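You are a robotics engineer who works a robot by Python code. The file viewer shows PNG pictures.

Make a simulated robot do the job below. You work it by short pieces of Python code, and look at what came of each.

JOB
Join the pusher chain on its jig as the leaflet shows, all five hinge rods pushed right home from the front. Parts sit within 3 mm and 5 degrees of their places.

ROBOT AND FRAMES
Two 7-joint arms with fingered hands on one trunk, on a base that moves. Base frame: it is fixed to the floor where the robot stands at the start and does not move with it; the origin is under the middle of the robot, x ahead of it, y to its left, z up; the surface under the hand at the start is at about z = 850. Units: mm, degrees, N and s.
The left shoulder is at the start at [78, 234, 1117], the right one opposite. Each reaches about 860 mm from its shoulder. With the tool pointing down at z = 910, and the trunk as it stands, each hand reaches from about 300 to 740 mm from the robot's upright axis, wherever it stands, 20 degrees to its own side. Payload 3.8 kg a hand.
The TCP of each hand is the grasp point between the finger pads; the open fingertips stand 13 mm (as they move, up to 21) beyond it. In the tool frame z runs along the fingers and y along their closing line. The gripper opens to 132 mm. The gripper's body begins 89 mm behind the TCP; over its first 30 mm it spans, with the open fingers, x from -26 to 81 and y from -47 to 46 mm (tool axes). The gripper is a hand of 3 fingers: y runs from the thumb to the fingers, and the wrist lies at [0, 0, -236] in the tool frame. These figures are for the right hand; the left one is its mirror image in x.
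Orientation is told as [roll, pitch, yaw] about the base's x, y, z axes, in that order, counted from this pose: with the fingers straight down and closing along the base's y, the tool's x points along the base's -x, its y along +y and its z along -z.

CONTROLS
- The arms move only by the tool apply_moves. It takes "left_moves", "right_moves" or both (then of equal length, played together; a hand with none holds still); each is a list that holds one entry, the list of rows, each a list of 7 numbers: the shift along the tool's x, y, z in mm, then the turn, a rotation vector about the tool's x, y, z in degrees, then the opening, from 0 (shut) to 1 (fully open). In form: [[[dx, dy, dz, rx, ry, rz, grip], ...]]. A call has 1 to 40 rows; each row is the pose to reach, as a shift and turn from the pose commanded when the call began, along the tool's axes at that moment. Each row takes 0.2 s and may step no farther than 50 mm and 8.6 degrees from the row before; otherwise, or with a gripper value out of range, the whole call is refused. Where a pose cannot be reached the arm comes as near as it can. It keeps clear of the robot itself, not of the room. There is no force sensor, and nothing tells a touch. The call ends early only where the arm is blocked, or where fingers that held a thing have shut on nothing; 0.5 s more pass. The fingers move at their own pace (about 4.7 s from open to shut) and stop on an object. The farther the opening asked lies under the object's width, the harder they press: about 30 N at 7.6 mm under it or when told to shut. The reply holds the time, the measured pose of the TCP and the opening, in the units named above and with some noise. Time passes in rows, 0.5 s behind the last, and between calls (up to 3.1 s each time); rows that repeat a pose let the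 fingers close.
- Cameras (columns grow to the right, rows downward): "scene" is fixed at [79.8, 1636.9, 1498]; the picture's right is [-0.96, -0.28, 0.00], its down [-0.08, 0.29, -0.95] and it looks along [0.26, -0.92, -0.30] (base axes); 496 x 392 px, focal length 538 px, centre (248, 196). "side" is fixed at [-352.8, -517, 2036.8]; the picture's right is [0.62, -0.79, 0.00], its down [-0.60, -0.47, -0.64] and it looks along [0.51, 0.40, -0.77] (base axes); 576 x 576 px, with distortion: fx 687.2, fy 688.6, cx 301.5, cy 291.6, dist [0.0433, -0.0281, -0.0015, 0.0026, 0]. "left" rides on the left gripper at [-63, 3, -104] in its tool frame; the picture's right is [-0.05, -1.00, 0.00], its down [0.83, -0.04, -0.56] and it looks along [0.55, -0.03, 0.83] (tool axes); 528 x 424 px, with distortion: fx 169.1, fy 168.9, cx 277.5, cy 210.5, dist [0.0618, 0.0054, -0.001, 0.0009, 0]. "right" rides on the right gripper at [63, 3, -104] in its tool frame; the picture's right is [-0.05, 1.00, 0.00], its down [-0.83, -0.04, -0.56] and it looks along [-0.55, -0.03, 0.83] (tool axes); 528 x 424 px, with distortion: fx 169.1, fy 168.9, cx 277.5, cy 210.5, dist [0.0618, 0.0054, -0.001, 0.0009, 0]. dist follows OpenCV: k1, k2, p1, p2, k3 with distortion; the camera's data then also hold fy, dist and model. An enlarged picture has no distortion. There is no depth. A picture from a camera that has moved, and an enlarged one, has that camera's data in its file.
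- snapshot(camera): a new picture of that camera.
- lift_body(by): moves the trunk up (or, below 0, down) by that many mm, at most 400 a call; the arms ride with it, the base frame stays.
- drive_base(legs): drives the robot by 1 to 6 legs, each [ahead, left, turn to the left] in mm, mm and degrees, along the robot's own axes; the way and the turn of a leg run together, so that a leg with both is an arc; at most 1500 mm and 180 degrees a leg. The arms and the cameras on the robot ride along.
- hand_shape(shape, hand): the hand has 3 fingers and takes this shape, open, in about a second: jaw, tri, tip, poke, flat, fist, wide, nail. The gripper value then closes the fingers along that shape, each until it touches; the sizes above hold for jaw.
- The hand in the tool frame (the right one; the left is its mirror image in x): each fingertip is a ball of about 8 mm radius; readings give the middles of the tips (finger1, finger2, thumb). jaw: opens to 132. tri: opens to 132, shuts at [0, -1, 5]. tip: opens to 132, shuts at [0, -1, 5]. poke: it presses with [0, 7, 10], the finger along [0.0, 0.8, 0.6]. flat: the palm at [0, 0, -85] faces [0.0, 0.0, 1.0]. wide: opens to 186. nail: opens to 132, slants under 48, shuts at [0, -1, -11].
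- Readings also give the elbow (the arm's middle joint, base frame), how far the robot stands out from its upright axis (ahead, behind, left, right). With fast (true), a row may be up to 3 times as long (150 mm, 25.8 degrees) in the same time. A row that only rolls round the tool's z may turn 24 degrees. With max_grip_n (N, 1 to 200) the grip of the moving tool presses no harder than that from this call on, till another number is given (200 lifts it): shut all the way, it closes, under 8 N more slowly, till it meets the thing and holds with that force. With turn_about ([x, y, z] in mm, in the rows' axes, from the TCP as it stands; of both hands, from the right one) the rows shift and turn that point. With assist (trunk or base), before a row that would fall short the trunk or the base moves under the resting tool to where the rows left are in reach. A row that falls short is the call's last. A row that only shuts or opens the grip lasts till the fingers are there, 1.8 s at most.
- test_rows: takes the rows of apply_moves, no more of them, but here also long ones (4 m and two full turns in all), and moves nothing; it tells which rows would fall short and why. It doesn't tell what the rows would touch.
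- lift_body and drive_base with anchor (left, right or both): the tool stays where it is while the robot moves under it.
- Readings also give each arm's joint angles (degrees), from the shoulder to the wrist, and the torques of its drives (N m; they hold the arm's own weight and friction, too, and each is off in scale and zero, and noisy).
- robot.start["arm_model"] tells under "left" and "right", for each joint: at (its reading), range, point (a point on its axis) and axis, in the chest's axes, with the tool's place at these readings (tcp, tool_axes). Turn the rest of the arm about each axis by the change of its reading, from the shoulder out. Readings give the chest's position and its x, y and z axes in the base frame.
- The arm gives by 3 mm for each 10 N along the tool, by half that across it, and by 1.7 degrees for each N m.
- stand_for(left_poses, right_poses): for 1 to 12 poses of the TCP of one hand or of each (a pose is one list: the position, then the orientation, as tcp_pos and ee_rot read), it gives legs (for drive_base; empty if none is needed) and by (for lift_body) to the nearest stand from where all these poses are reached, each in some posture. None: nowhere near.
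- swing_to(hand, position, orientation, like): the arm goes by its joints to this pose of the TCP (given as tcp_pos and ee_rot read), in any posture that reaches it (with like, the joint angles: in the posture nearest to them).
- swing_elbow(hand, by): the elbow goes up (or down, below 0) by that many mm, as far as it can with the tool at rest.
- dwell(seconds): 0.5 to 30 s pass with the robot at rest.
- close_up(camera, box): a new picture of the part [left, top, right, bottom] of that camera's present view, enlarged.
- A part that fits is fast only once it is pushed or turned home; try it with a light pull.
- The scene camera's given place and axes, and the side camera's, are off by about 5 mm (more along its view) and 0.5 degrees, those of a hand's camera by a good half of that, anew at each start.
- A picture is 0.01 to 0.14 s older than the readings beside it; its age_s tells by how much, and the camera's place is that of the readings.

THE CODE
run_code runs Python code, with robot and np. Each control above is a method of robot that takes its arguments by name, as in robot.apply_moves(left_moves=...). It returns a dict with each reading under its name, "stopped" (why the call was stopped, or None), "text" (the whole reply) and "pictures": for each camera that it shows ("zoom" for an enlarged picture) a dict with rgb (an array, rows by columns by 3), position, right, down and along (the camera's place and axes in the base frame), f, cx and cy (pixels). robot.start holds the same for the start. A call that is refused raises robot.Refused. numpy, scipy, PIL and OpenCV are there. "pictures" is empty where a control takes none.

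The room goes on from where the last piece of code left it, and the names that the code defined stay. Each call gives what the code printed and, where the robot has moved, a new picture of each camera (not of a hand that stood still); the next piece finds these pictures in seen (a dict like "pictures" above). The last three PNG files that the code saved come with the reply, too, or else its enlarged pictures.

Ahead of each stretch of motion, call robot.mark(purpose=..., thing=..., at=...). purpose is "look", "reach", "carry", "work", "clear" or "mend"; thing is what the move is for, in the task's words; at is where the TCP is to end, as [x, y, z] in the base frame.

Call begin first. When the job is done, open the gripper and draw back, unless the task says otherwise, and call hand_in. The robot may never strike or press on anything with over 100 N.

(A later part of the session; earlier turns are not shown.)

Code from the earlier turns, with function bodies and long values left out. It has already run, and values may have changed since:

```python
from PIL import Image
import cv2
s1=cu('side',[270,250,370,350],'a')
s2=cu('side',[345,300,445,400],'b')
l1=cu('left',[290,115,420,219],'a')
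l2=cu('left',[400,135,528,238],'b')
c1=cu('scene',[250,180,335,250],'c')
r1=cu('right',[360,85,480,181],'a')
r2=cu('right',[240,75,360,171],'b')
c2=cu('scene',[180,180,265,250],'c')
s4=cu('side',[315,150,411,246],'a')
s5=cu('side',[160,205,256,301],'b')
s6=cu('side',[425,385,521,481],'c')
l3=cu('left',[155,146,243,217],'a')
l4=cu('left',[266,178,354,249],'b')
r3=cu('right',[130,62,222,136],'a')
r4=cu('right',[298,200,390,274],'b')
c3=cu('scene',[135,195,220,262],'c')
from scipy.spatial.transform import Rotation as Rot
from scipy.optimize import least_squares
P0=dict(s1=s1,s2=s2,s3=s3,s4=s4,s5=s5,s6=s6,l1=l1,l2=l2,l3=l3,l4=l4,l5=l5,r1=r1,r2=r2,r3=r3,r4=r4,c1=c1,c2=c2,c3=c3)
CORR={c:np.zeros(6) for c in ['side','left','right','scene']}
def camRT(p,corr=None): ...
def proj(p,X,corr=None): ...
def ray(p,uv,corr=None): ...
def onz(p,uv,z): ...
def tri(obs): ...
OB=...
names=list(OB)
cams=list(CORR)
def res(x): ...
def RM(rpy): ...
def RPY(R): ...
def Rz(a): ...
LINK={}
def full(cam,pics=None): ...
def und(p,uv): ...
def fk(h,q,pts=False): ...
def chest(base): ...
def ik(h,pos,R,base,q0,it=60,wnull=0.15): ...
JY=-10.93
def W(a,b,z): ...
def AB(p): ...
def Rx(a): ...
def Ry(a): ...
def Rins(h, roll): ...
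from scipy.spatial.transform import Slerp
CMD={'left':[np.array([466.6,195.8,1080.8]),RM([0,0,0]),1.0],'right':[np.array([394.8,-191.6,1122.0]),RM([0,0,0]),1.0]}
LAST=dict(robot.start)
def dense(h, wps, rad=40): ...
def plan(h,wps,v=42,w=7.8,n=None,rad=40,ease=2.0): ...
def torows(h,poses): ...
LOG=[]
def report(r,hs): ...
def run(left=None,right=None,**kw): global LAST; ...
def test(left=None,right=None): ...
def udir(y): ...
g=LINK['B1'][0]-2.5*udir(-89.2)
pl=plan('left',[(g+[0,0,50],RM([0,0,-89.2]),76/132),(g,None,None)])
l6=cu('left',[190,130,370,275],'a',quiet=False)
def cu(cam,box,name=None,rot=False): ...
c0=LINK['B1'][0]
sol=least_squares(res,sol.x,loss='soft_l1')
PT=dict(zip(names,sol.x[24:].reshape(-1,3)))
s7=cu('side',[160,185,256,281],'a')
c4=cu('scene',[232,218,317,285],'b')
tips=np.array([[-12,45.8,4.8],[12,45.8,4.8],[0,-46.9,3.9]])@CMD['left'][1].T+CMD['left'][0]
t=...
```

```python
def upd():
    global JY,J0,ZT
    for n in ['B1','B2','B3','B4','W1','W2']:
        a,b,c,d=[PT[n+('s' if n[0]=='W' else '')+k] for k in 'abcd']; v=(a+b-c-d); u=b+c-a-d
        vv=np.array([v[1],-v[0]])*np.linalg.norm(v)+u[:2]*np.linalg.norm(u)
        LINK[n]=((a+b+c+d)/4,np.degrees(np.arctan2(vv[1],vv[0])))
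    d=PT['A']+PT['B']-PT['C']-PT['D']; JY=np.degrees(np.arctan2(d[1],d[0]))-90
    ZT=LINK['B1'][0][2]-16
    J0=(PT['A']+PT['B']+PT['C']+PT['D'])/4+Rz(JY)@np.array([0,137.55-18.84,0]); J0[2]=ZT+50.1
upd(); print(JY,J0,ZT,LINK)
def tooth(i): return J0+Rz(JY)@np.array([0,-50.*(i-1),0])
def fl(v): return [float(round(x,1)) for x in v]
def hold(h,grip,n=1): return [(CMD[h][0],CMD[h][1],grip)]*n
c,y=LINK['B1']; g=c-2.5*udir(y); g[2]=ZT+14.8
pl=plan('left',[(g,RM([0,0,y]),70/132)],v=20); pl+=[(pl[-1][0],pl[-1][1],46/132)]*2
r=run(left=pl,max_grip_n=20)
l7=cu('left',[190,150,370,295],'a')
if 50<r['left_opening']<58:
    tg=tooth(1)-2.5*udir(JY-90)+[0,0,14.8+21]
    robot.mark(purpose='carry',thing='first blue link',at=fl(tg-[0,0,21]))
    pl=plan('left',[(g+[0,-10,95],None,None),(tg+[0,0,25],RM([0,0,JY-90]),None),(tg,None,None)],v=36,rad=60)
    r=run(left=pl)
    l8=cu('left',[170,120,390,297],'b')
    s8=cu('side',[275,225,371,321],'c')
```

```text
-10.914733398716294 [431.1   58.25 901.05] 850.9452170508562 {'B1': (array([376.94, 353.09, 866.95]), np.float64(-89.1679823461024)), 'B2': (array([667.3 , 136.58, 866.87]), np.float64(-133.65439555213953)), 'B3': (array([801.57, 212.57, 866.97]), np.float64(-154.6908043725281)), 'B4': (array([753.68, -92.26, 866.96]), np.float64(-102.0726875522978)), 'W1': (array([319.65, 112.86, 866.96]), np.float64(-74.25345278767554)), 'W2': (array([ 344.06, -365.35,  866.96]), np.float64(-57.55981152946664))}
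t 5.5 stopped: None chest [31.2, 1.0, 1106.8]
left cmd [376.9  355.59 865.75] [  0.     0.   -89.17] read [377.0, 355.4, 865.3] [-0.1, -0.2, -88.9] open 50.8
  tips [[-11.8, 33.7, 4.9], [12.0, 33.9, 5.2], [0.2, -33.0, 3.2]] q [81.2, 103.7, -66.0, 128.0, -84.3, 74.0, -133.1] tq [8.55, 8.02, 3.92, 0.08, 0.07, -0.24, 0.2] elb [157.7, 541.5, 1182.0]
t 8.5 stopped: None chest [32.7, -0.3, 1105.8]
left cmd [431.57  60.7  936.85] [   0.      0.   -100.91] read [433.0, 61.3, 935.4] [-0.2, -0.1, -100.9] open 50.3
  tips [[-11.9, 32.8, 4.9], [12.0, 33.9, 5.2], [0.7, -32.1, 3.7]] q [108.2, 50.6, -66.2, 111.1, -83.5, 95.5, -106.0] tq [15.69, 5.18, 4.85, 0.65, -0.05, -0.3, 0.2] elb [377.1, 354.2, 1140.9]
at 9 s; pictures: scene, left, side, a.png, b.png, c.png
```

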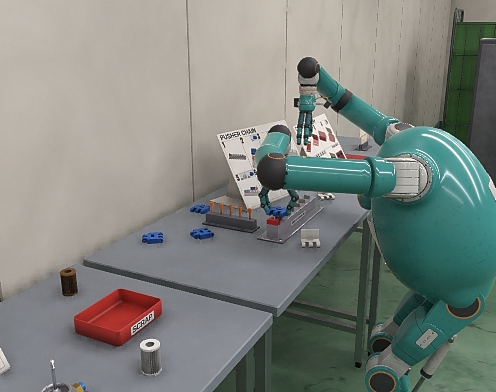

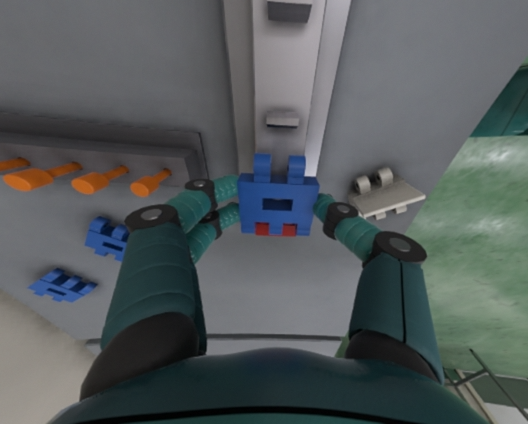

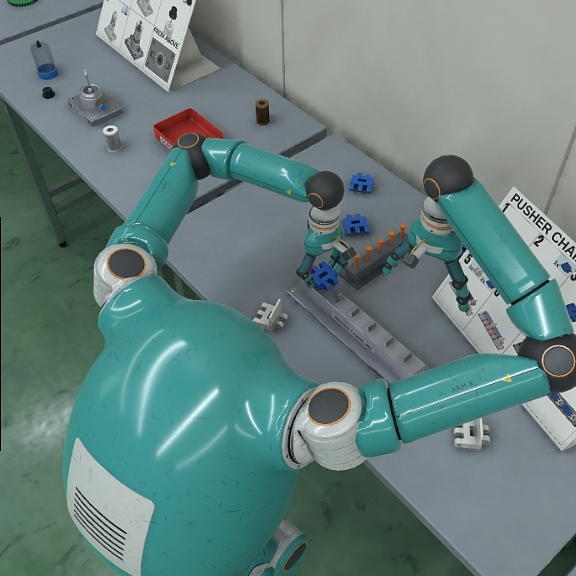

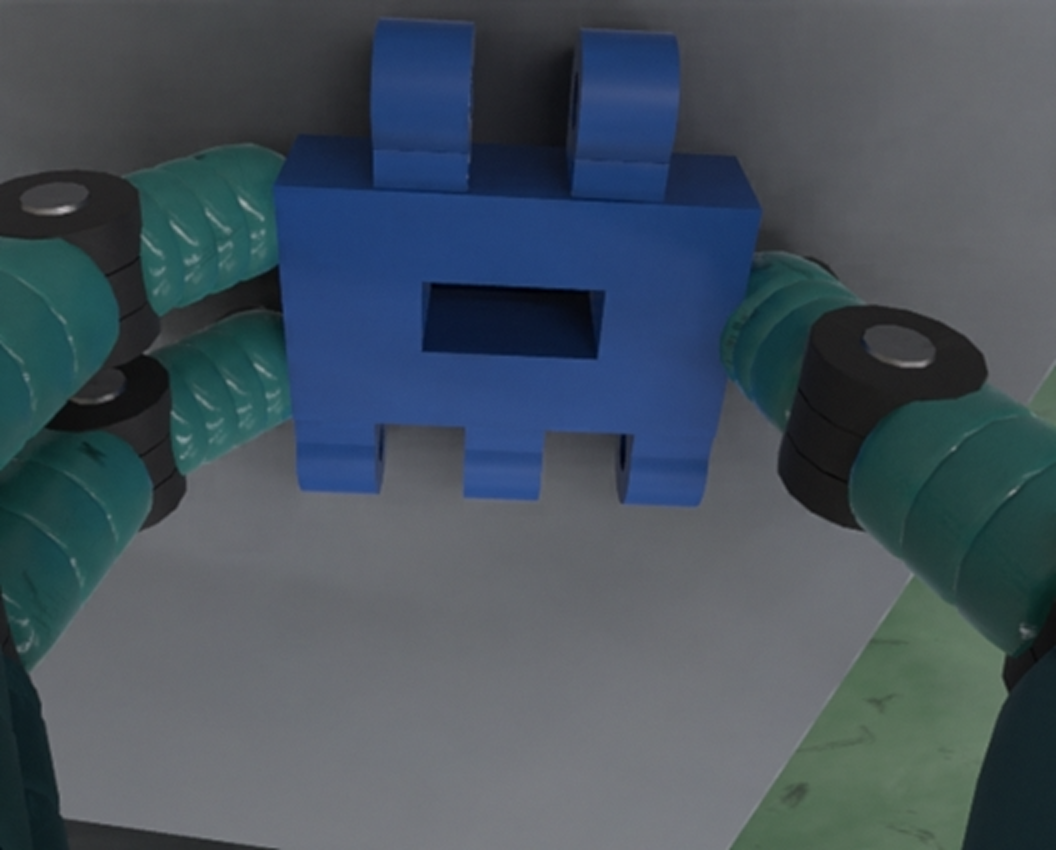

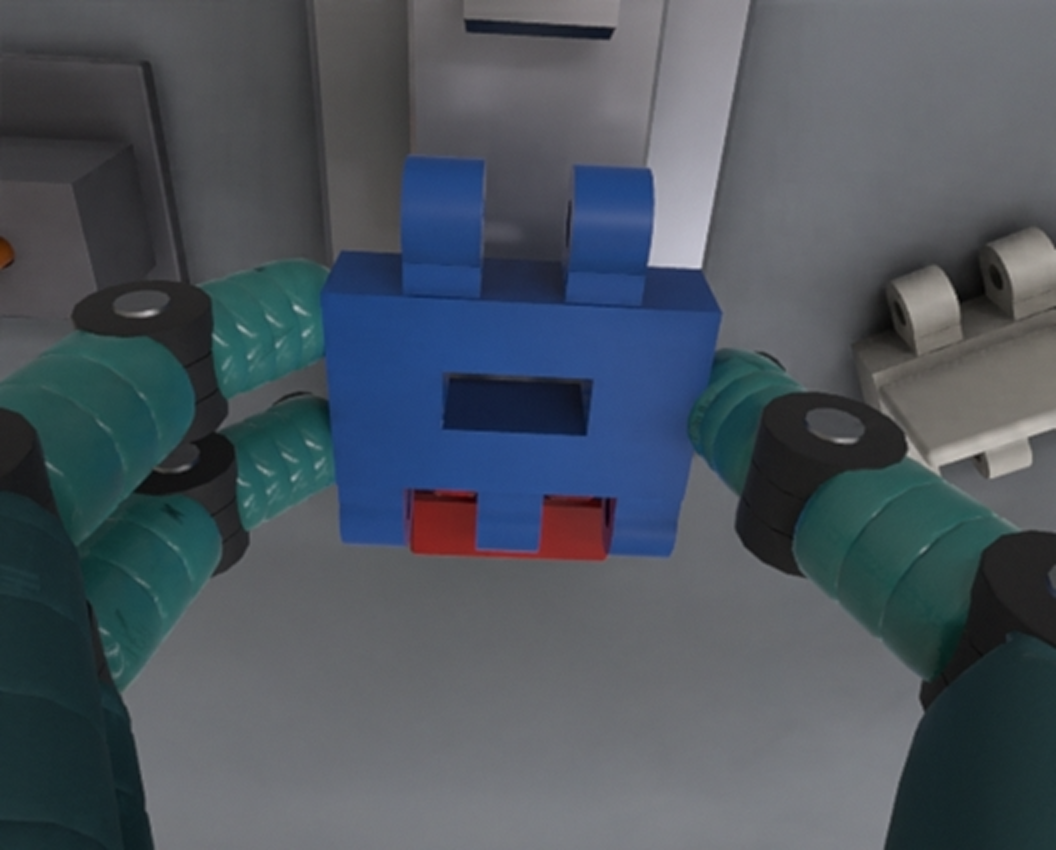

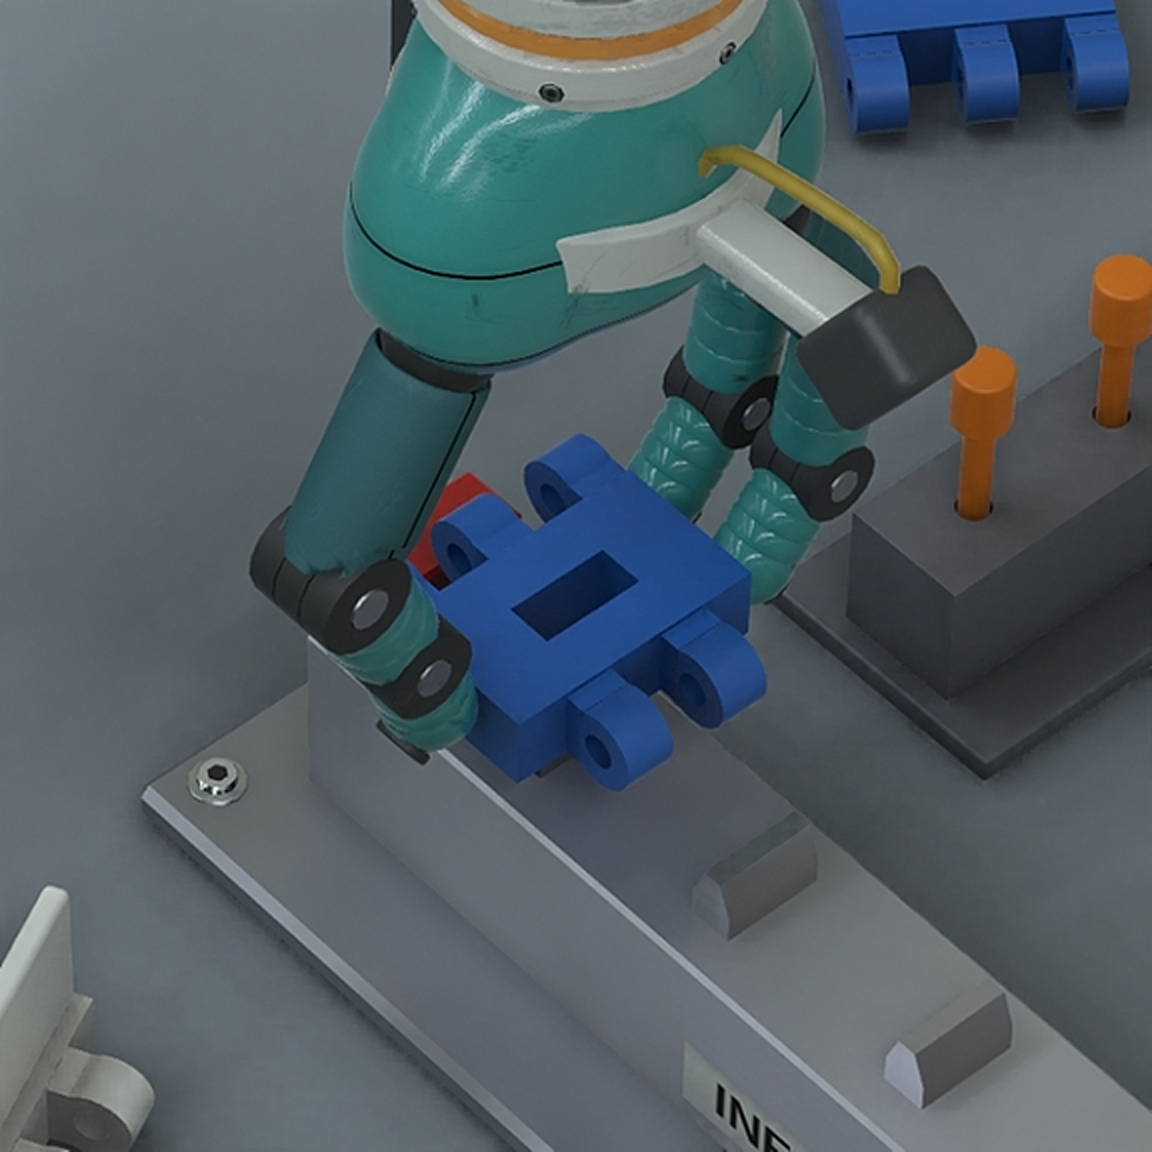

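```python
for n in ['B2','B3']: LINK[n]=(LINK[n][0],LINK[n][1]+180)
from scipy.ndimage import map_coordinates
def boxS(lo,hi):
    return (np.r_[np.eye(3),-np.eye(3)],np.r_[hi,-np.array(lo,float)])
def cylS(a0,a1,b,z,r,n=16):
    th=np.arange(n)*2*np.pi/n; A=np.c_[np.zeros(n),np.cos(th),np.sin(th)]
    return (np.r_[A,[[1,0,0],[-1,0,0]]],np.r_[A@[0,b,z]+r*np.cos(np.pi/n),a1,-a0])
class M:
    def __init__(s): s.X=[];s.T=[];s.S=[];s.C=[]
    def seg(s,p,q,n):
        p,q=np.array(p,float),np.array(q,float)
        for f in (np.arange(n)+1)/(n+1): s.X.append(p+(q-p)*f); s.T.append((q-p)/np.linalg.norm(q-p))
    def arc(s,a,b,z,r,t0=0,t1=360,n=16):
        for t in np.radians(t0+(t1-t0)*(np.arange(n)+.5)/n): s.X.append([a,b+r*np.cos(t),z+r*np.sin(t)]); s.T.append([0,-np.sin(t),np.cos(t)])
    def pts(s,c):
        X=list(s.X);T=list(s.T)
        for a0,a1,b,z,r,n in s.C:
            d=np.array([c[1]-b,c[2]-z]);L=np.linalg.norm(d);ph=np.arctan2(d[1],d[0]);dl=np.arccos(min(1,r/L))
            for t in (ph+dl,ph-dl):
                for f in (np.arange(n)+1)/(n+1): X.append([a0+(a1-a0)*f,b+r*np.cos(t),z+r*np.sin(t)]);T.append([1,0,0])
        return np.array(X,float),np.array(T,float)
LD=dict(w=27.5,l=16.3,h=16.,sw=10.85,sl=4.85,k1=5.3,k2=5.7,k3=16.4,k4=16.8,r=7.9,rh=3.3)
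def linkM(d=None,white=False):
    d=d or LD; w,l,h,sw,sl,k1,k2,k3,k4,r,rh=[d[k] for k in 'w l h sw sl k1 k2 k3 k4 r rh'.split()]; m=M()
    for z in (0,h):
        for s in (-1,1):
            m.seg([s*w,-l,z],[s*w,l,z],12); m.seg([s*sw,-sl,z],[s*sw,sl,z],5); m.seg([-sw,s*sl,z],[sw,s*sl,z],10)
            m.seg([s*k3,-l,z],[s*w,-l,z],5); m.seg([s*k1,l,z],[s*k4,l,z],5)
        m.seg([-k2,-l,z],[k2,-l,z],5)
    for s in (-1,1):
        m.seg([s*w,-l,0],[s*w,-l,h],5)
        m.S+=[boxS([min(s*sw,s*w),-l,0],[max(s*sw,s*w),l,h]),boxS([-w,min(s*sl,s*l),0],[w,max(s*sl,s*l),h])]
    for a0,a1,b in [(-w,-k4,25),(-k1,k1,25),(k4,w,25),(-k3,-k2,-25),(k2,k3,-25)]:
        for a in (a0,a1):
            m.arc(a,b,h/2,r,*((-110,110) if b>0 else (70,290)),n=12); m.arc(a,b,h/2,rh,n=10)
        m.C.append((a0,a1,b,h/2,r,5)); m.S+=[cylS(a0,a1,b,h/2,r),boxS([a0,min(b,b*.5),.8],[a1,max(b,b*.5),h-.8])]
    if white: m.S.append(boxS([-w-1,-13.5,h-2],[w+1,-7,h+30]))
    return m
JD=dict(tw=10.55,tb=4.5,tt=1.75,th=12.5,w=19.6,pw=41.)
def jigM(d=None):
    d=d or JD; tw,tb,tt,th,w,pw=[d[k] for k in 'tw tb tt th w pw'.split()]; m=M()
    for i in range(6):
        b=-50.*i
        for s in (-1,1):
            m.seg([-tw,b+s*tb,0],[tw,b+s*tb,0],8); m.seg([-tw,b+s*tt,th],[tw,b+s*tt,th],8)
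            m.seg([s*tw,b-tb,0],[s*tw,b+tb,0],3); m.seg([s*tw,b-tt,th],[s*tw,b+tt,th],2)
            for s2 in (-1,1):
                m.seg([s*tw,b+s2*tb,0],[s*tw,b+s2*tb,4],2); m.seg([s*tw,b+s2*tb,4],[s*tw,b+s2*tt,th],4)
        A,bb=boxS([-tw,b-tb,-1],[tw,b+tb,th]); n=np.array([0,th-4,tb-tt]);n/=np.linalg.norm(n);n2=n*[1,-1,1]
        m.S.append((np.r_[A,[n,n2]],np.r_[bb,n@[0,b+tt,th],n2@[0,b-tt,th]]))
    m.S+=[boxS([-w,-285,-44],[w,50,0]),boxS([-w-1,34,-1],[w+1,51,16]),boxS([-16,21,-1],[-7,35,15]),boxS([7,21,-1],[16,35,15])]
    return m
def hidden(X,c,S,eps=0.25):
    out=np.zeros(len(X),bool); D=c-X
    for A,b in S:
        num=(b-eps)-X@A.T; den=D@A.T
        with np.errstate(divide='ignore',invalid='ignore'): t=num/den
        t0=np.where(den<0,t,0).max(1).clip(0); t1=np.where(den>0,t,1).min(1); par=((den==0)&(num<0)).any(1)
        out|=(t0<t1)&~par
    return out
def tealmask(p):
    if 'mask' not in p:
        im=cv2.GaussianBlur(p['rgb'],(0,0),1).astype(float); R,G,B=im[...,0],im[...,1],im[...,2]
        m=((G>R*1.35+6)&(G>B*0.8)).astype(np.uint8); m=cv2.morphologyEx(m,cv2.MORPH_OPEN,np.ones((4,4),np.uint8))
        p['mask']=cv2.dilate(m,np.ones((7,7),np.uint8))>0
    return p['mask']
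def findedges(p,uv,nn,Rr):
    # uv in 1x continuous px
    im=p['rgb'].astype(float); H,Wd=im.shape[:2]; s=np.arange(-Rr-1.5,Rr+1.51,0.25); tt=np.c_[-nn[:,1],nn[:,0]]
    Q=uv[:,None,None,:]+s[None,:,None,None]*nn[:,None,None,:]+np.arange(-2,3)[None,None,:,None]*tt[:,None,None,:]-0.5
    prof=np.stack([map_coordinates(im[...,k],[Q[...,1],Q[...,0]],order=1,mode='nearest').mean(2) for k in range(3)],-1)
    from scipy.ndimage import gaussian_filter1d
    g=np.linalg.norm(gaussian_filter1d(prof,2.5,axis=1,order=1),axis=2)*4
    pk=(g[:,1:-1]>=g[:,:-2])&(g[:,1:-1]>g[:,2:])&(np.abs(s[1:-1])<=Rr)
    sc=np.where(pk,np.minimum(g[:,1:-1],40)*np.exp(-(s[1:-1]/Rr)**2),0); j=sc.argmax(1)+1; i=np.arange(len(uv))
    a,b,c=g[i,j-1],g[i,j],g[i,j+1]; off=s[j]+0.25*0.5*(a-c)/np.minimum(a-2*b+c,-1e-9)
    ok=(sc.max(1)>0)&(b>4)&(uv[:,0]>3)&(uv[:,1]>3)&(uv[:,0]<Wd-3)&(uv[:,1]<H-3)
    ok&=~tealmask(p)[uv[:,1].astype(int).clip(0,H-1),uv[:,0].astype(int).clip(0,Wd-1)]
    return np.where(ok,off,0),ok,np.minimum(1,b/15)
def ap(pose,x): return (pose[0]+x[:3],Rot.from_rotvec(np.radians(x[3:6])).as_matrix()@pose[1])
def fit(objs,views,radii=(10,5,2.5,2),draw=None,dims=None,verbose=True):
    """objs: list of dict(m,pose,sig[,occ]) ; views: list of (pictures sharing one camera pose, sig or None)"""
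    no,nv=len(objs),len(views); nd=len(dims[2]) if dims else 0
    sig=np.concatenate([np.array(o.get('sig') or [0]*6,float) for o in objs]+[np.array(v[1] or [0]*6,float) for v in views]+[np.ones(nd)])
    fr=sig>0; x=np.zeros(len(sig))
    def models(x):
        ms=[o['m'] for o in objs]
        if dims:
            mm=dims[1]({k:v+dx for (k,v),dx in zip(dims[2].items(),x[-nd:])})
            for i in dims[0]: ms[i]=mm
        return ms
    def cr(j,p,x): return p.get('corr',CORR[p['cam']])+x[6*(no+j):6*(no+j)+6]
    for Rr in radii:
        data=[]; ms=models(x); poses=[ap(o['pose'],x[6*i:6*i+6]) for i,o in enumerate(objs)]
        for j,(ps,_) in enumerate(views):
            for p in ps:
                co=cr(j,p,x); c=camRT(p,co)[1]
                for i,o in enumerate(objs):
                    if o.get('occ') or ('only' in o and j not in o['only']): continue
                    t,R=poses[i]; cl=R.T@(c-t); Xl,Tl=ms[i].pts(cl); X=Xl@R.T+t; T=Tl@R.T
                    uv=proj(p,X,co)/2; H,Wd=p['rgb'].shape[:2]
                    vis=(uv[:,0]>0)&(uv[:,1]>0)&(uv[:,0]<Wd)&(uv[:,1]<H)&((X-c)@camRT(p,co)[0][:,2]>1)
                    if not vis.any(): continue
                    for k in range(no):
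                        if 'only' in objs[k] and j not in objs[k]['only']: continue
                        t2,R2=poses[k]; vis&=~hidden((X-t2)@R2,R2.T@(c-t2),ms[k].S)
                    idx=np.where(vis)[0]
                    if not len(idx): continue
                    d=proj(p,X[idx]+.1*T[idx],co)/2-uv[idx]; d/=np.linalg.norm(d,axis=1)[:,None]; nn=np.c_[-d[:,1],d[:,0]]
                    off,ok,wt=findedges(p,uv[idx],nn,Rr)
                    data.append((j,p,i,cl,idx[ok],Xl[idx[ok]],(uv[idx]+off[:,None]*nn)[ok],nn[ok],wt[ok]))
        def rs(xf,raw=False):
            xx=x.copy(); xx[fr]=xf; out=[]; ms=models(xx) if dims else None
            for j,p,i,cl,idx,Xl,q,nn,wt in data:
                if dims and i in dims[0]: Xl=ms[i].pts(cl)[0][idx]
                t,R=ap(objs[i]['pose'],xx[6*i:6*i+6]); e=((proj(p,Xl@R.T+t,cr(j,p,xx))/2-q)*nn).sum(1)
                k=max(0.5,Rr/4); out.append(e if raw else wt*np.sign(e)*np.sqrt(np.log1p((e/k)**2))*k/0.7)
            return out if raw else np.concatenate(out+[xf/sig[fr]])
        if fr.any():
            so=least_squares(rs,x[fr],max_nfev=15); x[fr]=so.x
    sd=np.zeros(len(x))
    if fr.any(): sd[fr]=np.sqrt(np.diag(np.linalg.inv(so.jac.T@so.jac)))
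    E=rs(x[fr],True)
    if verbose: print('fit:',[(d[1]['cam'][:2],d[2],int((np.abs(e)<1).sum()),len(e),float(np.median(np.abs(e)).round(2))) for d,e in zip(data,E) if len(e)])
    for p,nm in (draw or []):
        im=cv2.resize(p['rgb'],None,fx=2,fy=2,interpolation=cv2.INTER_CUBIC)
        for (j,pp,i,cl,idx,Xl,q,nn,wt),e in zip(data,E):
            if pp is p and len(e):
                t,R=ap(objs[i]['pose'],x[6*i:6*i+6])
                for uv,ee in zip(proj(p,Xl@R.T+t,cr(j,p,x)),e): cv2.circle(im,tuple(np.round((uv-.5)*16).astype(int).tolist()),20,(255,255,0) if abs(ee)<1 else (255,0,0),-1,cv2.LINE_AA,4)
        Image.fromarray(im).save(nm+'.png')
    return dict(poses=[ap(o['pose'],x[6*i:6*i+6]) for i,o in enumerate(objs)],sd=sd[:6*no].reshape(-1,6),dv=x[6*no:6*(no+nv)].reshape(-1,6),corr=[cr(j,v[0][0],x) for j,v in enumerate(views)],dims=({k:round(v+dx,2) for (k,v),dx in zip(dims[2].items(),x[-nd:])} if dims else None))
def lp(n): return (np.r_[LINK[n][0][:2],ZT],Rz(LINK[n][1]+90))
FLAT=[2,2,0,0,0,2]
objs=[dict(m=jigM(),pose=(J0,Rz(JY)),sig=[0,0,1,0,0,0])]+[dict(m=linkM(white=n[0]=='W'),pose=lp(n),sig=FLAT) for n in LINK]
CS=[2,2,2,.2,.2,.2]
views=[([s1,s2,s4,s5,s6],CS),([c1,c2,c3],CS),([l1,l2,l3,l4],CS),([r1,r2,r3,r4],CS),([l6],[.5,.5,.5,.1,.1,.1]),([l7],[.5,.5,.5,.1,.1,.1])]
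f=fit(objs,views,radii=(4,2),dims=([1,2,3,4],linkM,LD),draw=[(l7,'a'),(s2,'b')])
print(f['dims'],f['dv']); LD={k:float(v) for k,v in f['dims'].items()}
for o,n in zip(objs[1:],LINK): o['m']=linkM(white=n[0]=='W')
f=fit(objs,views,radii=(4,2),dims=([0],jigM,JD),verbose=False)
print(f['dims'],f['dv']); 
for n,(t,R) in zip(['jig']+list(LINK),f['poses']): print(n,t,Rot.from_matrix(R).as_euler('xyz',degrees=True))
```

```text
fit: [('si', 0, 107, 149, 0.64), ('si', 5, 93, 96, 0.21), ('si', 0, 135, 160, 0.5), ('si', 2, 244, 256, 0.11), ('si', 3, 228, 259, 0.12), ('si', 1, 263, 263, 0.08), ('si', 6, 203, 207, 0.24), ('sc', 0, 233, 278, 0.48), ('sc', 5, 170, 203, 0.23), ('sc', 6, 180, 201, 0.17), ('sc', 2, 227, 234, 0.09), ('sc', 4, 229, 249, 0.11), ('sc', 2, 226, 234, 0.09), ('sc', 3, 224, 228, 0.14), ('sc', 4, 230, 250, 0.12), ('le', 0, 105, 144, 0.36), ('le', 5, 201, 217, 0.24), ('le', 0, 136, 176, 0.49), ('le', 6, 97, 102, 0.25), ('le', 1, 246, 248, 0.11), ('le', 0, 1, 5, 1.37), ('le', 5, 240, 246, 0.23), ('ri', 0, 98, 120, 0.42), ('ri', 5, 15, 18, 0.55), ('ri', 0, 111, 156, 0.59), ('ri', 6, 186, 213, 0.31), ('ri', 4, 249, 260, 0.14), ('le', 1, 253, 278, 0.16), ('le', 1, 99, 118, 0.16)]
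{'w': np.float64(27.61), 'l': np.float64(16.35), 'h': np.float64(15.97), 'sw': np.float64(10.9), 'sl': np.float64(4.88), 'k1': np.float64(5.29), 'k2': np.float64(5.9), 'k3': np.float64(16.45), 'k4': np.float64(17.13), 'r': np.float64(7.8), 'rh': np.float64(3.22)} [[ 2.29  0.68  5.32  0.02 -0.07  0.06]
 [ 0.79  2.65  5.71  0.08 -0.02 -0.02]
 [ 0.63  0.46  0.89  0.15 -0.02  0.05]
 [-0.75 -0.38  1.32  0.07  0.13  0.08]
 [-0.34 -0.81 -0.28  0.04 -0.    0.  ]
 [ 0.74 -1.04 -0.32  0.05  0.04  0.01]]
{'tw': np.float64(10.75), 'tb': np.float64(4.78), 'tt': np.float64(2.09), 'th': np.float64(12.94), 'w': np.float64(19.6), 'pw': np.float64(41.0)} [[ 2.31  0.59  3.49  0.02 -0.07  0.06]
 [ 0.96  2.42  4.09  0.08 -0.02 -0.02]
 [ 0.36  0.04  0.62  0.07  0.    0.04]
 [-0.71 -0.29  0.9   0.06  0.09  0.05]
 [-0.26 -0.65 -0.18  0.03  0.    0.  ]
 [ 0.52 -0.86 -0.2   0.05  0.03  0.  ]]
jig [431.1   58.25 900.97] [  0.     0.   -10.91]
B1 [377.27 352.36 850.95] [0.  0.  0.9]
B2 [666.74 136.05 850.95] [  0.     0.   135.97]
B3 [800.86 211.94 850.95] [  0.     0.   114.77]
B4 [753.19 -92.87 850.95] [  0.     0.   -13.23]
W1 [319.91 112.55 850.95] [ 0.    0.   16.38]
W2 [ 343.95 -364.85  850.95] [ 0.    0.   32.44]
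at 9 s; pictures: a.png, b.png
```

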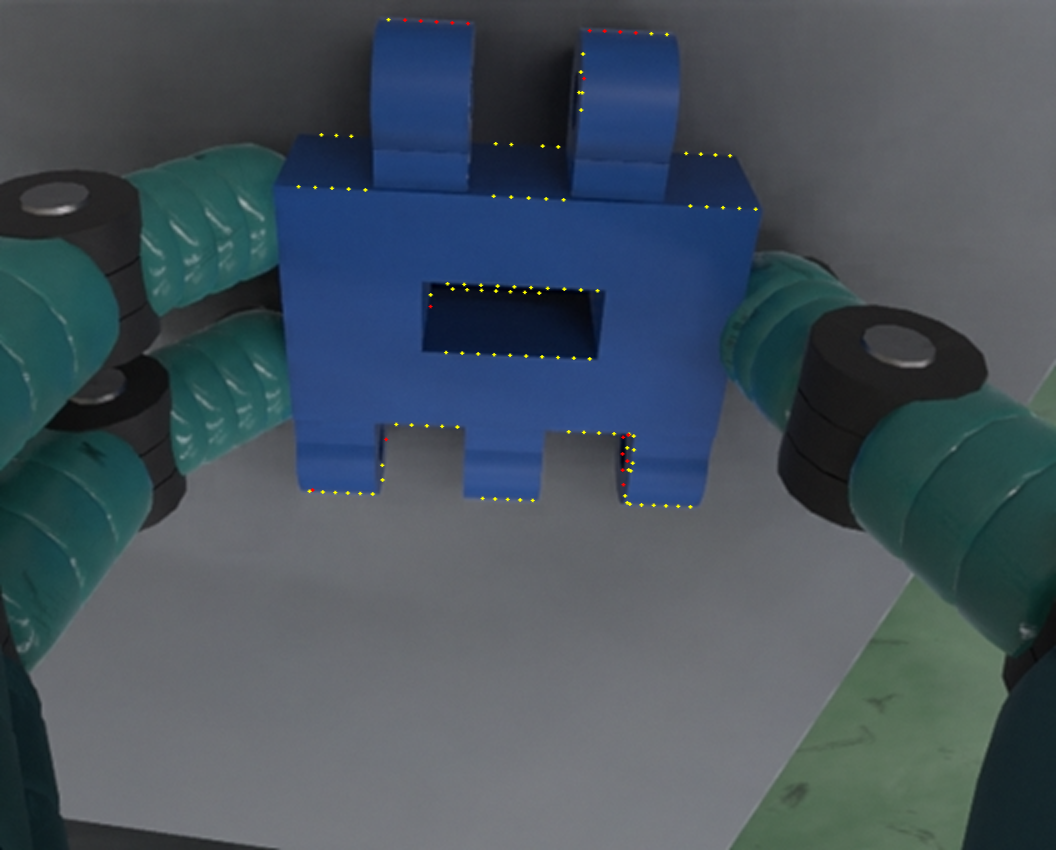

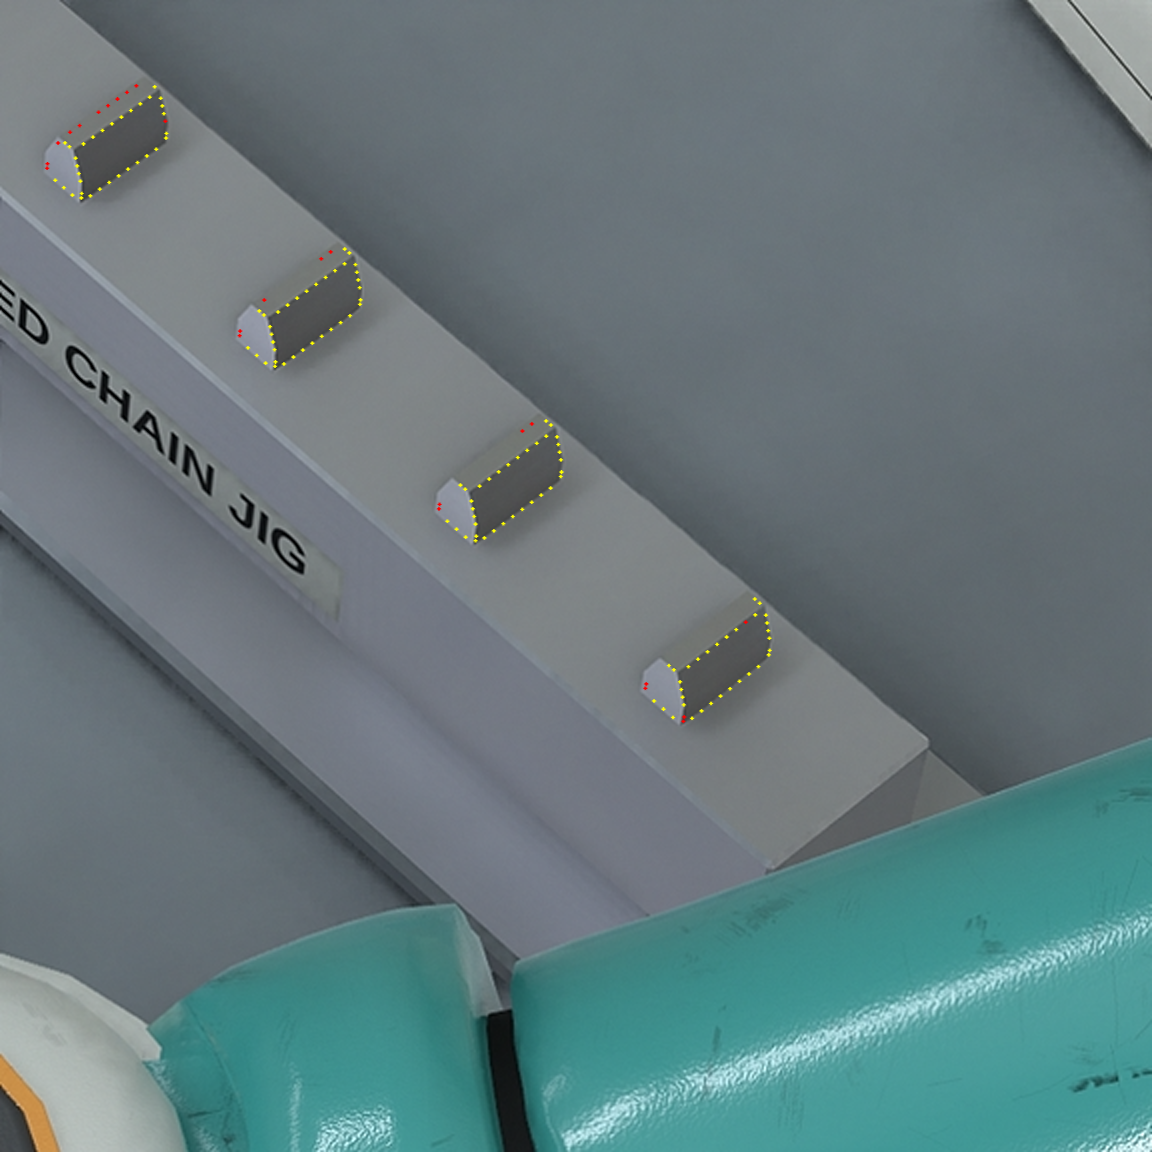

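```python
LD=dict(w=27.6,l=16.35,h=16.,sw=10.9,sl=4.9,k1=5.28,k2=5.88,k3=16.45,k4=17.08,r=7.8,rh=3.25)
JD.update(tw=10.7,tb=4.7,tt=2.05,th=13.)
JM=jigM(); BM=linkM(); WM=linkM(white=True)
objs=[dict(m=JM,pose=(J0,Rz(JY)),sig=[1,1,1,0,0,.1])]+[dict(m=WM if n[0]=='W' else BM,pose=f['poses'][i+1],sig=FLAT) for i,n in enumerate(LINK)]
CS2=[3,3,6,.3,.3,.3]
views=[([s1,s2,s4,s5,s6],CS2),([c1,c2,c3],CS2),([l1,l2,l3,l4,l6],CS),([r1,r2,r3,r4],CS)]
f=fit(objs,views,radii=(4,2,1.5),verbose=False)
for k,c in zip(['side','scene','left','right'],f['corr']): CORR[k]=c; print(k,c)
POSE=dict(zip(['jig']+list(LINK),f['poses']))
def eul(R): return Rot.from_matrix(R).as_euler('xyz',degrees=True)
for n,(t,R) in POSE.items(): print(n,t,eul(R))
J0=POSE['jig'][0];JY=eul(POSE['jig'][1])[2]
MOUNT={'left':(np.array([-62.8,3,-104.]),np.array([[-0.0523,-0.9986,-0.0],[0.8307,-0.0435,-0.555],[0.5543,-0.029,0.8318]]).T),'right':(np.array([62.8,3,-104.]),np.array([[-0.0523,0.9986,0],[-0.8307,-0.0435,-0.555],[-0.5543,-0.029,0.8318]]).T)}
def tcp_of(p):
    R,t=camRT(p,np.zeros(6)); m,Rm=MOUNT[p['cam']]; u,_,vt=np.linalg.svd(R@Rm.T); Rt=u@vt; return t-Rt@m,Rt
def boxat(cam,X,w):
    p=full(cam); q=proj(p,X)[0]/2; H,Wd=p['rgb'].shape[:2]; h=w*H/Wd
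    x0=np.clip(q[0]-w/2,0,Wd-w);y0=np.clip(q[1]-h/2,0,H-h); return [x0,y0,x0+w,y0+h]
def rel(pose,i):
    return Rz(-JY)@(pose[0]-tooth(i)),eul(Rz(-JY)@pose[1])
l9=cu('left',[190,0,380,152])
c5=cu('scene',boxat('scene',tooth(1)+[0,-40,10],83))
tp,tR=tcp_of(l8); print('tcp from camera',tp,RPY(tR))
guess=(tp+tR@np.array([-2.5,0,14.8]),Rz(JY))
objs=[dict(m=JM,pose=POSE['jig']),dict(m=BM,pose=guess,sig=[3,3,3,3,3,3])]
f=fit(objs,[([s8],None),([c5],None),([l8,l9],[1,1,1,.3,.3,.3])],draw=[(l8,'a'),(s8,'b'),(c5,'c')])
print(rel(f['poses'][1],1),f['sd'][1],f['dv'][2])
```

```text
side [-2.04 -0.68  3.31  0.01 -0.4   0.02]
scene [ 2.18  5.26 -2.95  0.06 -0.13  0.13]
left [-0.43 -1.03 -2.32  0.35 -0.1   0.06]
right [ 1.33  1.67  4.8  -0.16 -0.3   0.26]
jig [431.01  59.01 900.89] [  0.     0.   -10.94]
B1 [377.32 353.21 850.95] [0.   0.   0.87]
B2 [666.43 136.73 850.95] [  0.     0.   135.95]
B3 [800.44 212.54 850.95] [  0.     0.   114.78]
B4 [752.76 -92.2  850.95] [  0.     0.   -13.25]
W1 [319.88 113.4  850.95] [ 0.    0.   16.36]
W2 [ 343.72 -363.9   850.95] [ 0.    0.   32.43]
tcp from camera [432.55  61.34 935.86] [  -0.27   -0.05 -100.92]
fit: [('si', 0, 87, 95, 0.44), ('si', 1, 205, 218, 0.16), ('sc', 0, 177, 192, 0.15), ('sc', 1, 204, 210, 0.13), ('le', 0, 19, 21, 0.32), ('le', 1, 220, 236, 0.15), ('le', 0, 79, 81, 0.21), ('le', 1, 24, 28, 0.45)]
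(array([ 0.92,  0.3 , 20.94]), array([ 0.16,  0.38, -0.1 ])) [0.03 0.03 0.03 0.08 0.09 0.04] [ 0.56 -0.17 -1.    0.06  0.08 -0.02]
at 9 s; pictures: a.png, b.png, c.png
```

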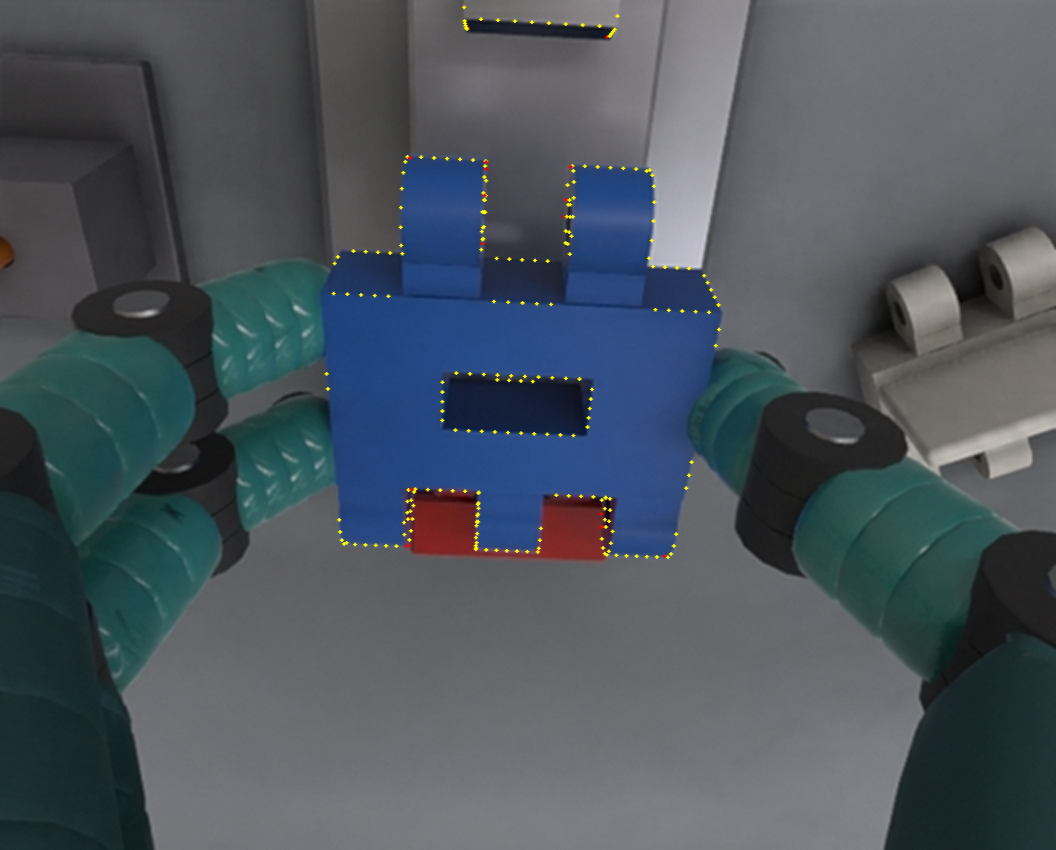

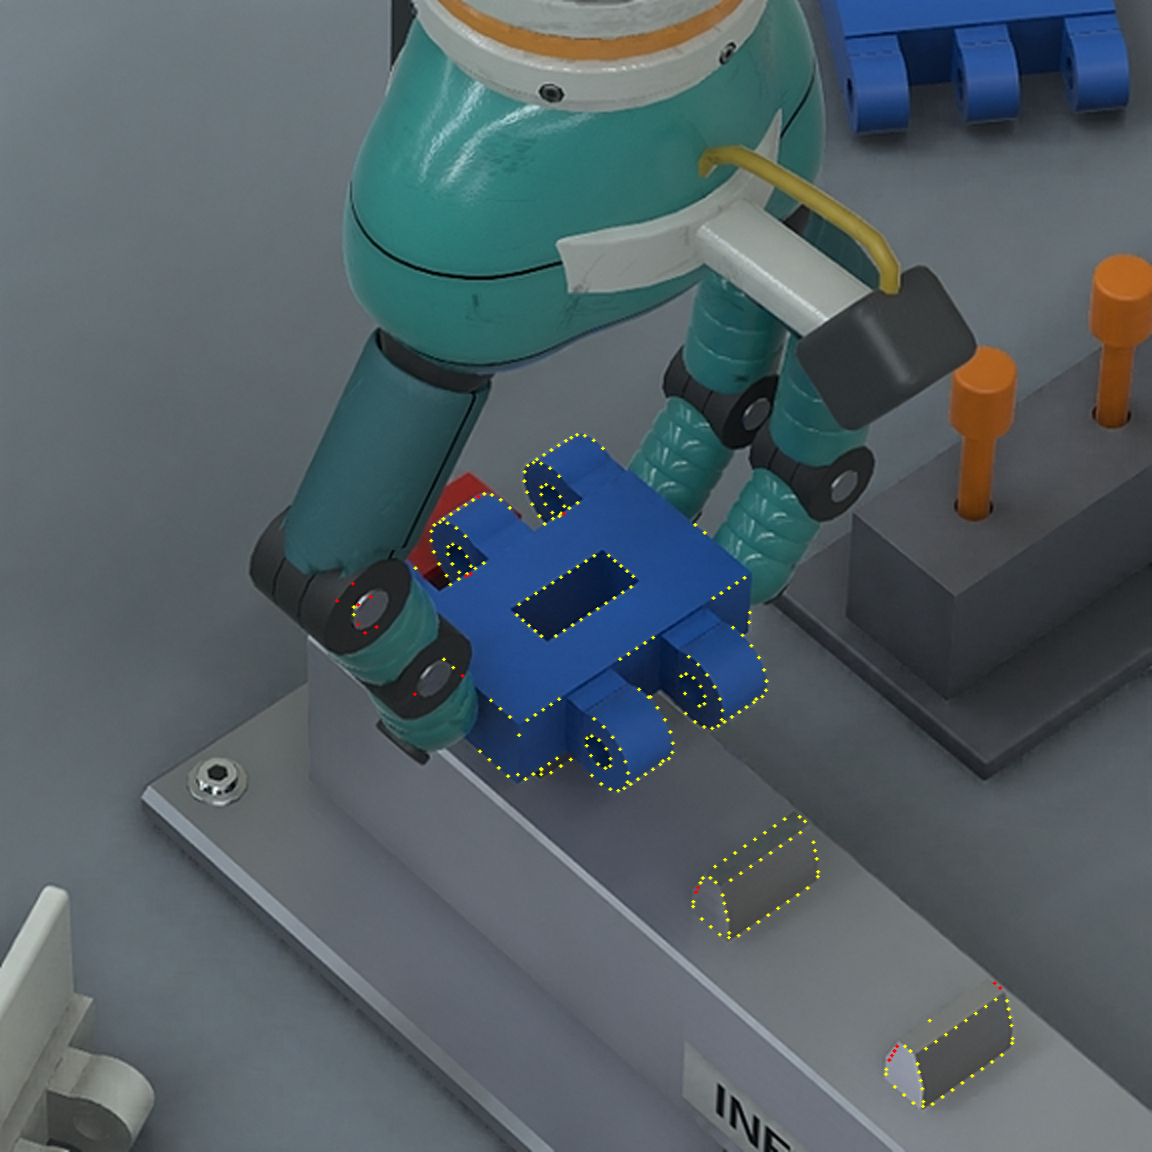

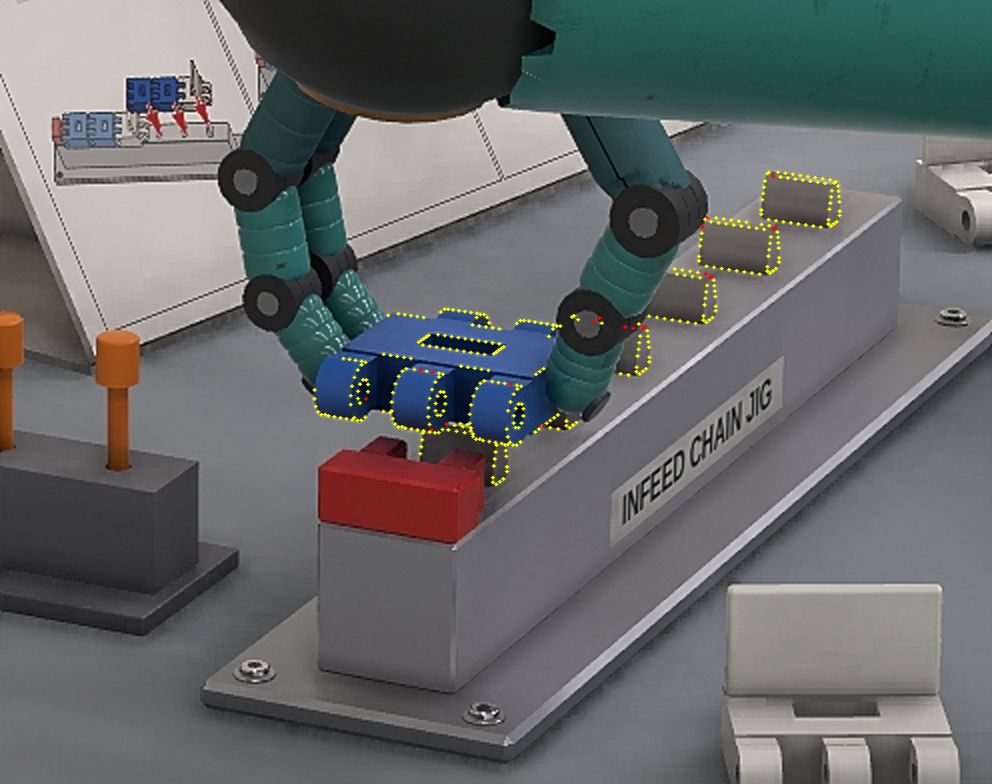

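```python
PLACED={}
INH={'left':(tR.T@(f['poses'][1][0]-tp),tR.T@f['poses'][1][1])}
def measure(h,i,m,draw=False,radii=(5,2.5,2)):
    a=cu(h,[170,120,390,297]); b=cu(h,[190,0,380,152]); s=cu('side',boxat('side',tooth(i)+[0,0,10],96)); c=cu('scene',boxat('scene',tooth(i)+[0,-20,10],83))
    tp,tR=tcp_of(a)
    objs=[dict(m=JM,pose=POSE['jig']),dict(m=m,pose=(tp+tR@INH[h][0],tR@INH[h][1]),sig=[3,3,3,3,3,3])]+[dict(m=v[0],pose=v[1],sig=[.3,.3,.3,.3,.3,.3] if abs(k-i)==1 else None) for k,v in PLACED.items() if k!=i]
    f=fit(objs,[([s],None),([c],None),([a,b],[1,1,1,.3,.3,.3])],radii=radii,draw=[(a,'a'),(s,'b'),(c,'c')] if draw else None,verbose=draw)
    po=f['poses'][1]; INH[h]=(tR.T@(po[0]-tp),tR.T@po[1]); e=rel(po,i)
    print('link rel',e,'sd',f['sd'][1][:3],'in hand',INH[h][0],'tcp-cmd',Rz(-JY)@(tp-CMD[h][0]),'dv',f['dv'][2])
    return po,e
def goal(h,po,i,dz):
    dR=Rz(JY)@po[1].T; return tooth(i)+[0,0,dz]+dR@(CMD[h][0]-po[0]),dR@CMD[h][1]
po=f['poses'][1]
p_,R_=goal('left',po,1,14.8); r=run(left=plan('left',[(p_,R_,None)],n=2))
po,e=measure('left',1,BM)
if abs(e[0][0])<0.2 and abs(e[0][1])<0.7:
    p_,R_=goal('left',po,1,7); r=run(left=plan('left',[(p_,R_,None)],n=3))
    po,e=measure('left',1,BM)
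```

```text
t 9.4 stopped: None chest [32.6, -1.0, 1104.4]
left cmd [430.53  60.64 930.7 ] [   0.38   -0.16 -100.81] read [430.7, 60.6, 929.8] [0.6, -0.3, -100.8] open 50.3
  tips [[-11.9, 32.8, 4.9], [12.0, 33.9, 5.2], [0.7, -32.1, 3.7]] q [108.7, 51.2, -67.4, 112.4, -84.0, 93.8, -105.2] tq [16.71, 5.44, 4.94, 0.47, 0.13, -0.18, 0.24] elb [379.4, 356.2, 1141.6]
link rel (array([-0.36, -0.73, 13.97]), array([ 0.06, -0.39, -0.15])) sd [0.03 0.03 0.03] in hand [-1.37 -1.14 14.64] tcp-cmd [ 1.4  -0.76 -1.2 ] dv [ 1.21 -0.42 -0.03 -0.24  0.22  0.06]
at 9 s; pictures: scene, left, side, 053_zoom.png, 054_zoom.png, 055_zoom.png
```

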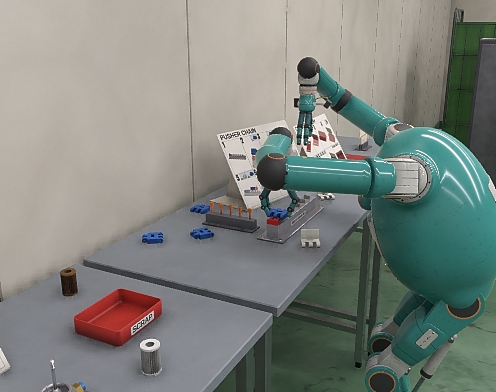

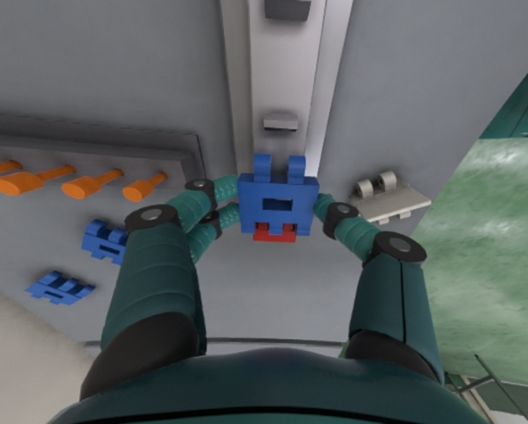

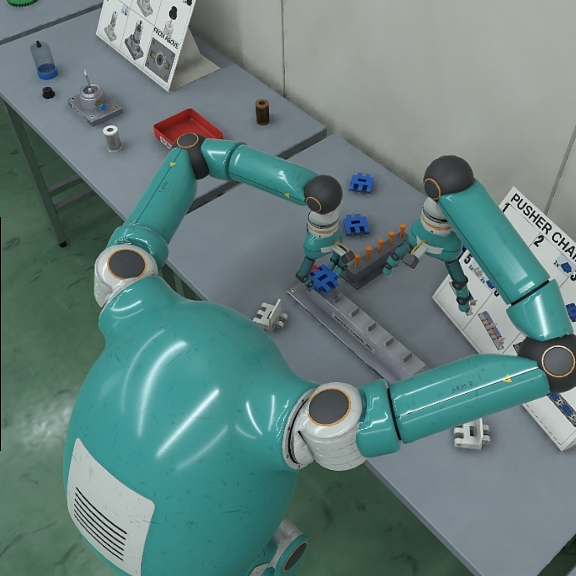

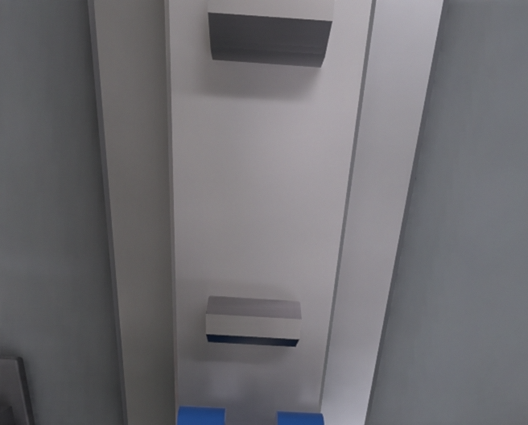

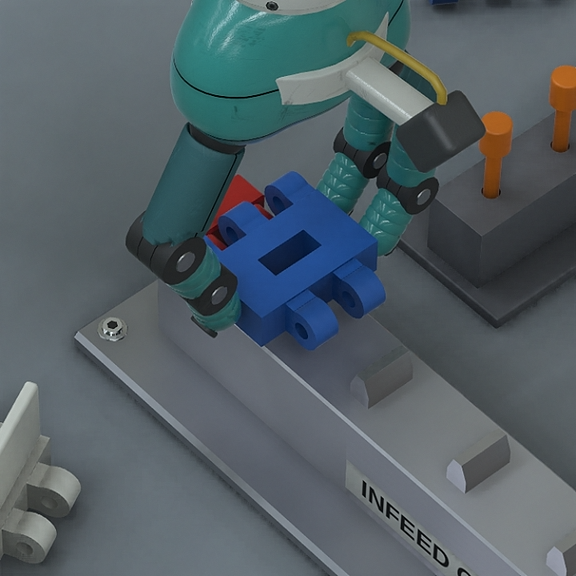

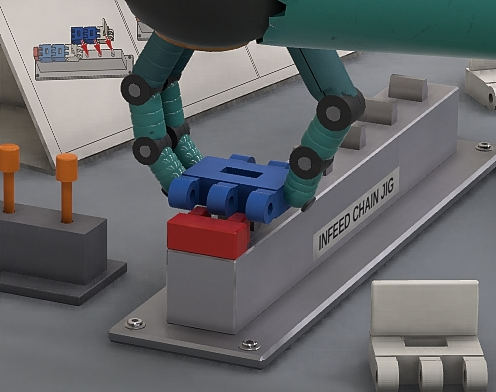

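```python
def tiny(): Image.fromarray(np.zeros((8,8,3),np.uint8)).save('z.png')
def shift(h,ds,g=None): return [(CMD[h][0]+Rz(JY)@np.array(d,float),CMD[h][1],CMD[h][2] if g is None else g) for d in ds]
r=run(left=shift('left',[(0.3,0.5,-0.4),(0.36,0.6,-1.4),(0.36,0.6,-3.2)]))
po,e=measure('left',1,BM)
if e[0][2]<12:
    d=-e[0]+[0,0,0.3]
    r=run(left=shift('left',[d*[1,1,.3],d*[1,1,.65],d*[1,1,.9],d]))
    po,e=measure('left',1,BM)
_=cu('side',boxat('side',tooth(1)+[0,0,10],60),'a')
```

```text
t 10.2 stopped: None chest [32.5, -1.1, 1104.5]
left cmd [430.99  61.16 927.5 ] [   0.38   -0.16 -100.81] read [432.7, 61.6, 927.2] [0.5, -0.3, -100.8] open 50.3
  tips [[-11.9, 32.8, 4.9], [12.0, 33.9, 5.2], [0.7, -32.1, 3.7]] q [108.3, 51.2, -67.6, 112.3, -84.5, 93.6, -105.4] tq [16.01, 4.56, 4.91, 0.31, 0.01, -0.31, 0.2] elb [376.3, 353.2, 1136.7]
link rel (array([ 0.94, -0.16, 11.39]), array([-0.02, -0.37, -0.08])) sd [0.03 0.03 0.04] in hand [-3.55 -1.32 14.92] tcp-cmd [ 2.53  1.37 -0.3 ] dv [ 1.56 -2.   -0.95 -0.08  0.19  0.09]
t 11.3 stopped: None chest [32.5, -1.1, 1104.6]
left cmd [430.1  61.5 916.4] [   0.38   -0.16 -100.81] read [431.7, 60.7, 913.7] [0.5, -0.3, -100.9] open 50.3
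  tips [[-11.9, 32.8, 4.9], [12.0, 33.9, 5.2], [0.7, -32.1, 3.7]] q [107.2, 51.0, -68.2, 112.7, -85.7, 92.9, -105.3] tq [15.91, 4.48, 4.71, 0.05, -0.02, -0.32, 0.17] elb [380.3, 356.0, 1131.1]
link rel (array([ 0.19, -0.29,  0.77]), array([-0.04, -0.33, -0.13])) sd [0.05 0.04 0.04] in hand [-1.92 -1.86 14.13] tcp-cmd [ 3.27 -0.55 -0.61] dv [ 2.44 -0.18 -0.69 -0.07 -0.26  0.19]
at 11 s; pictures: scene, left, side, a.png
```

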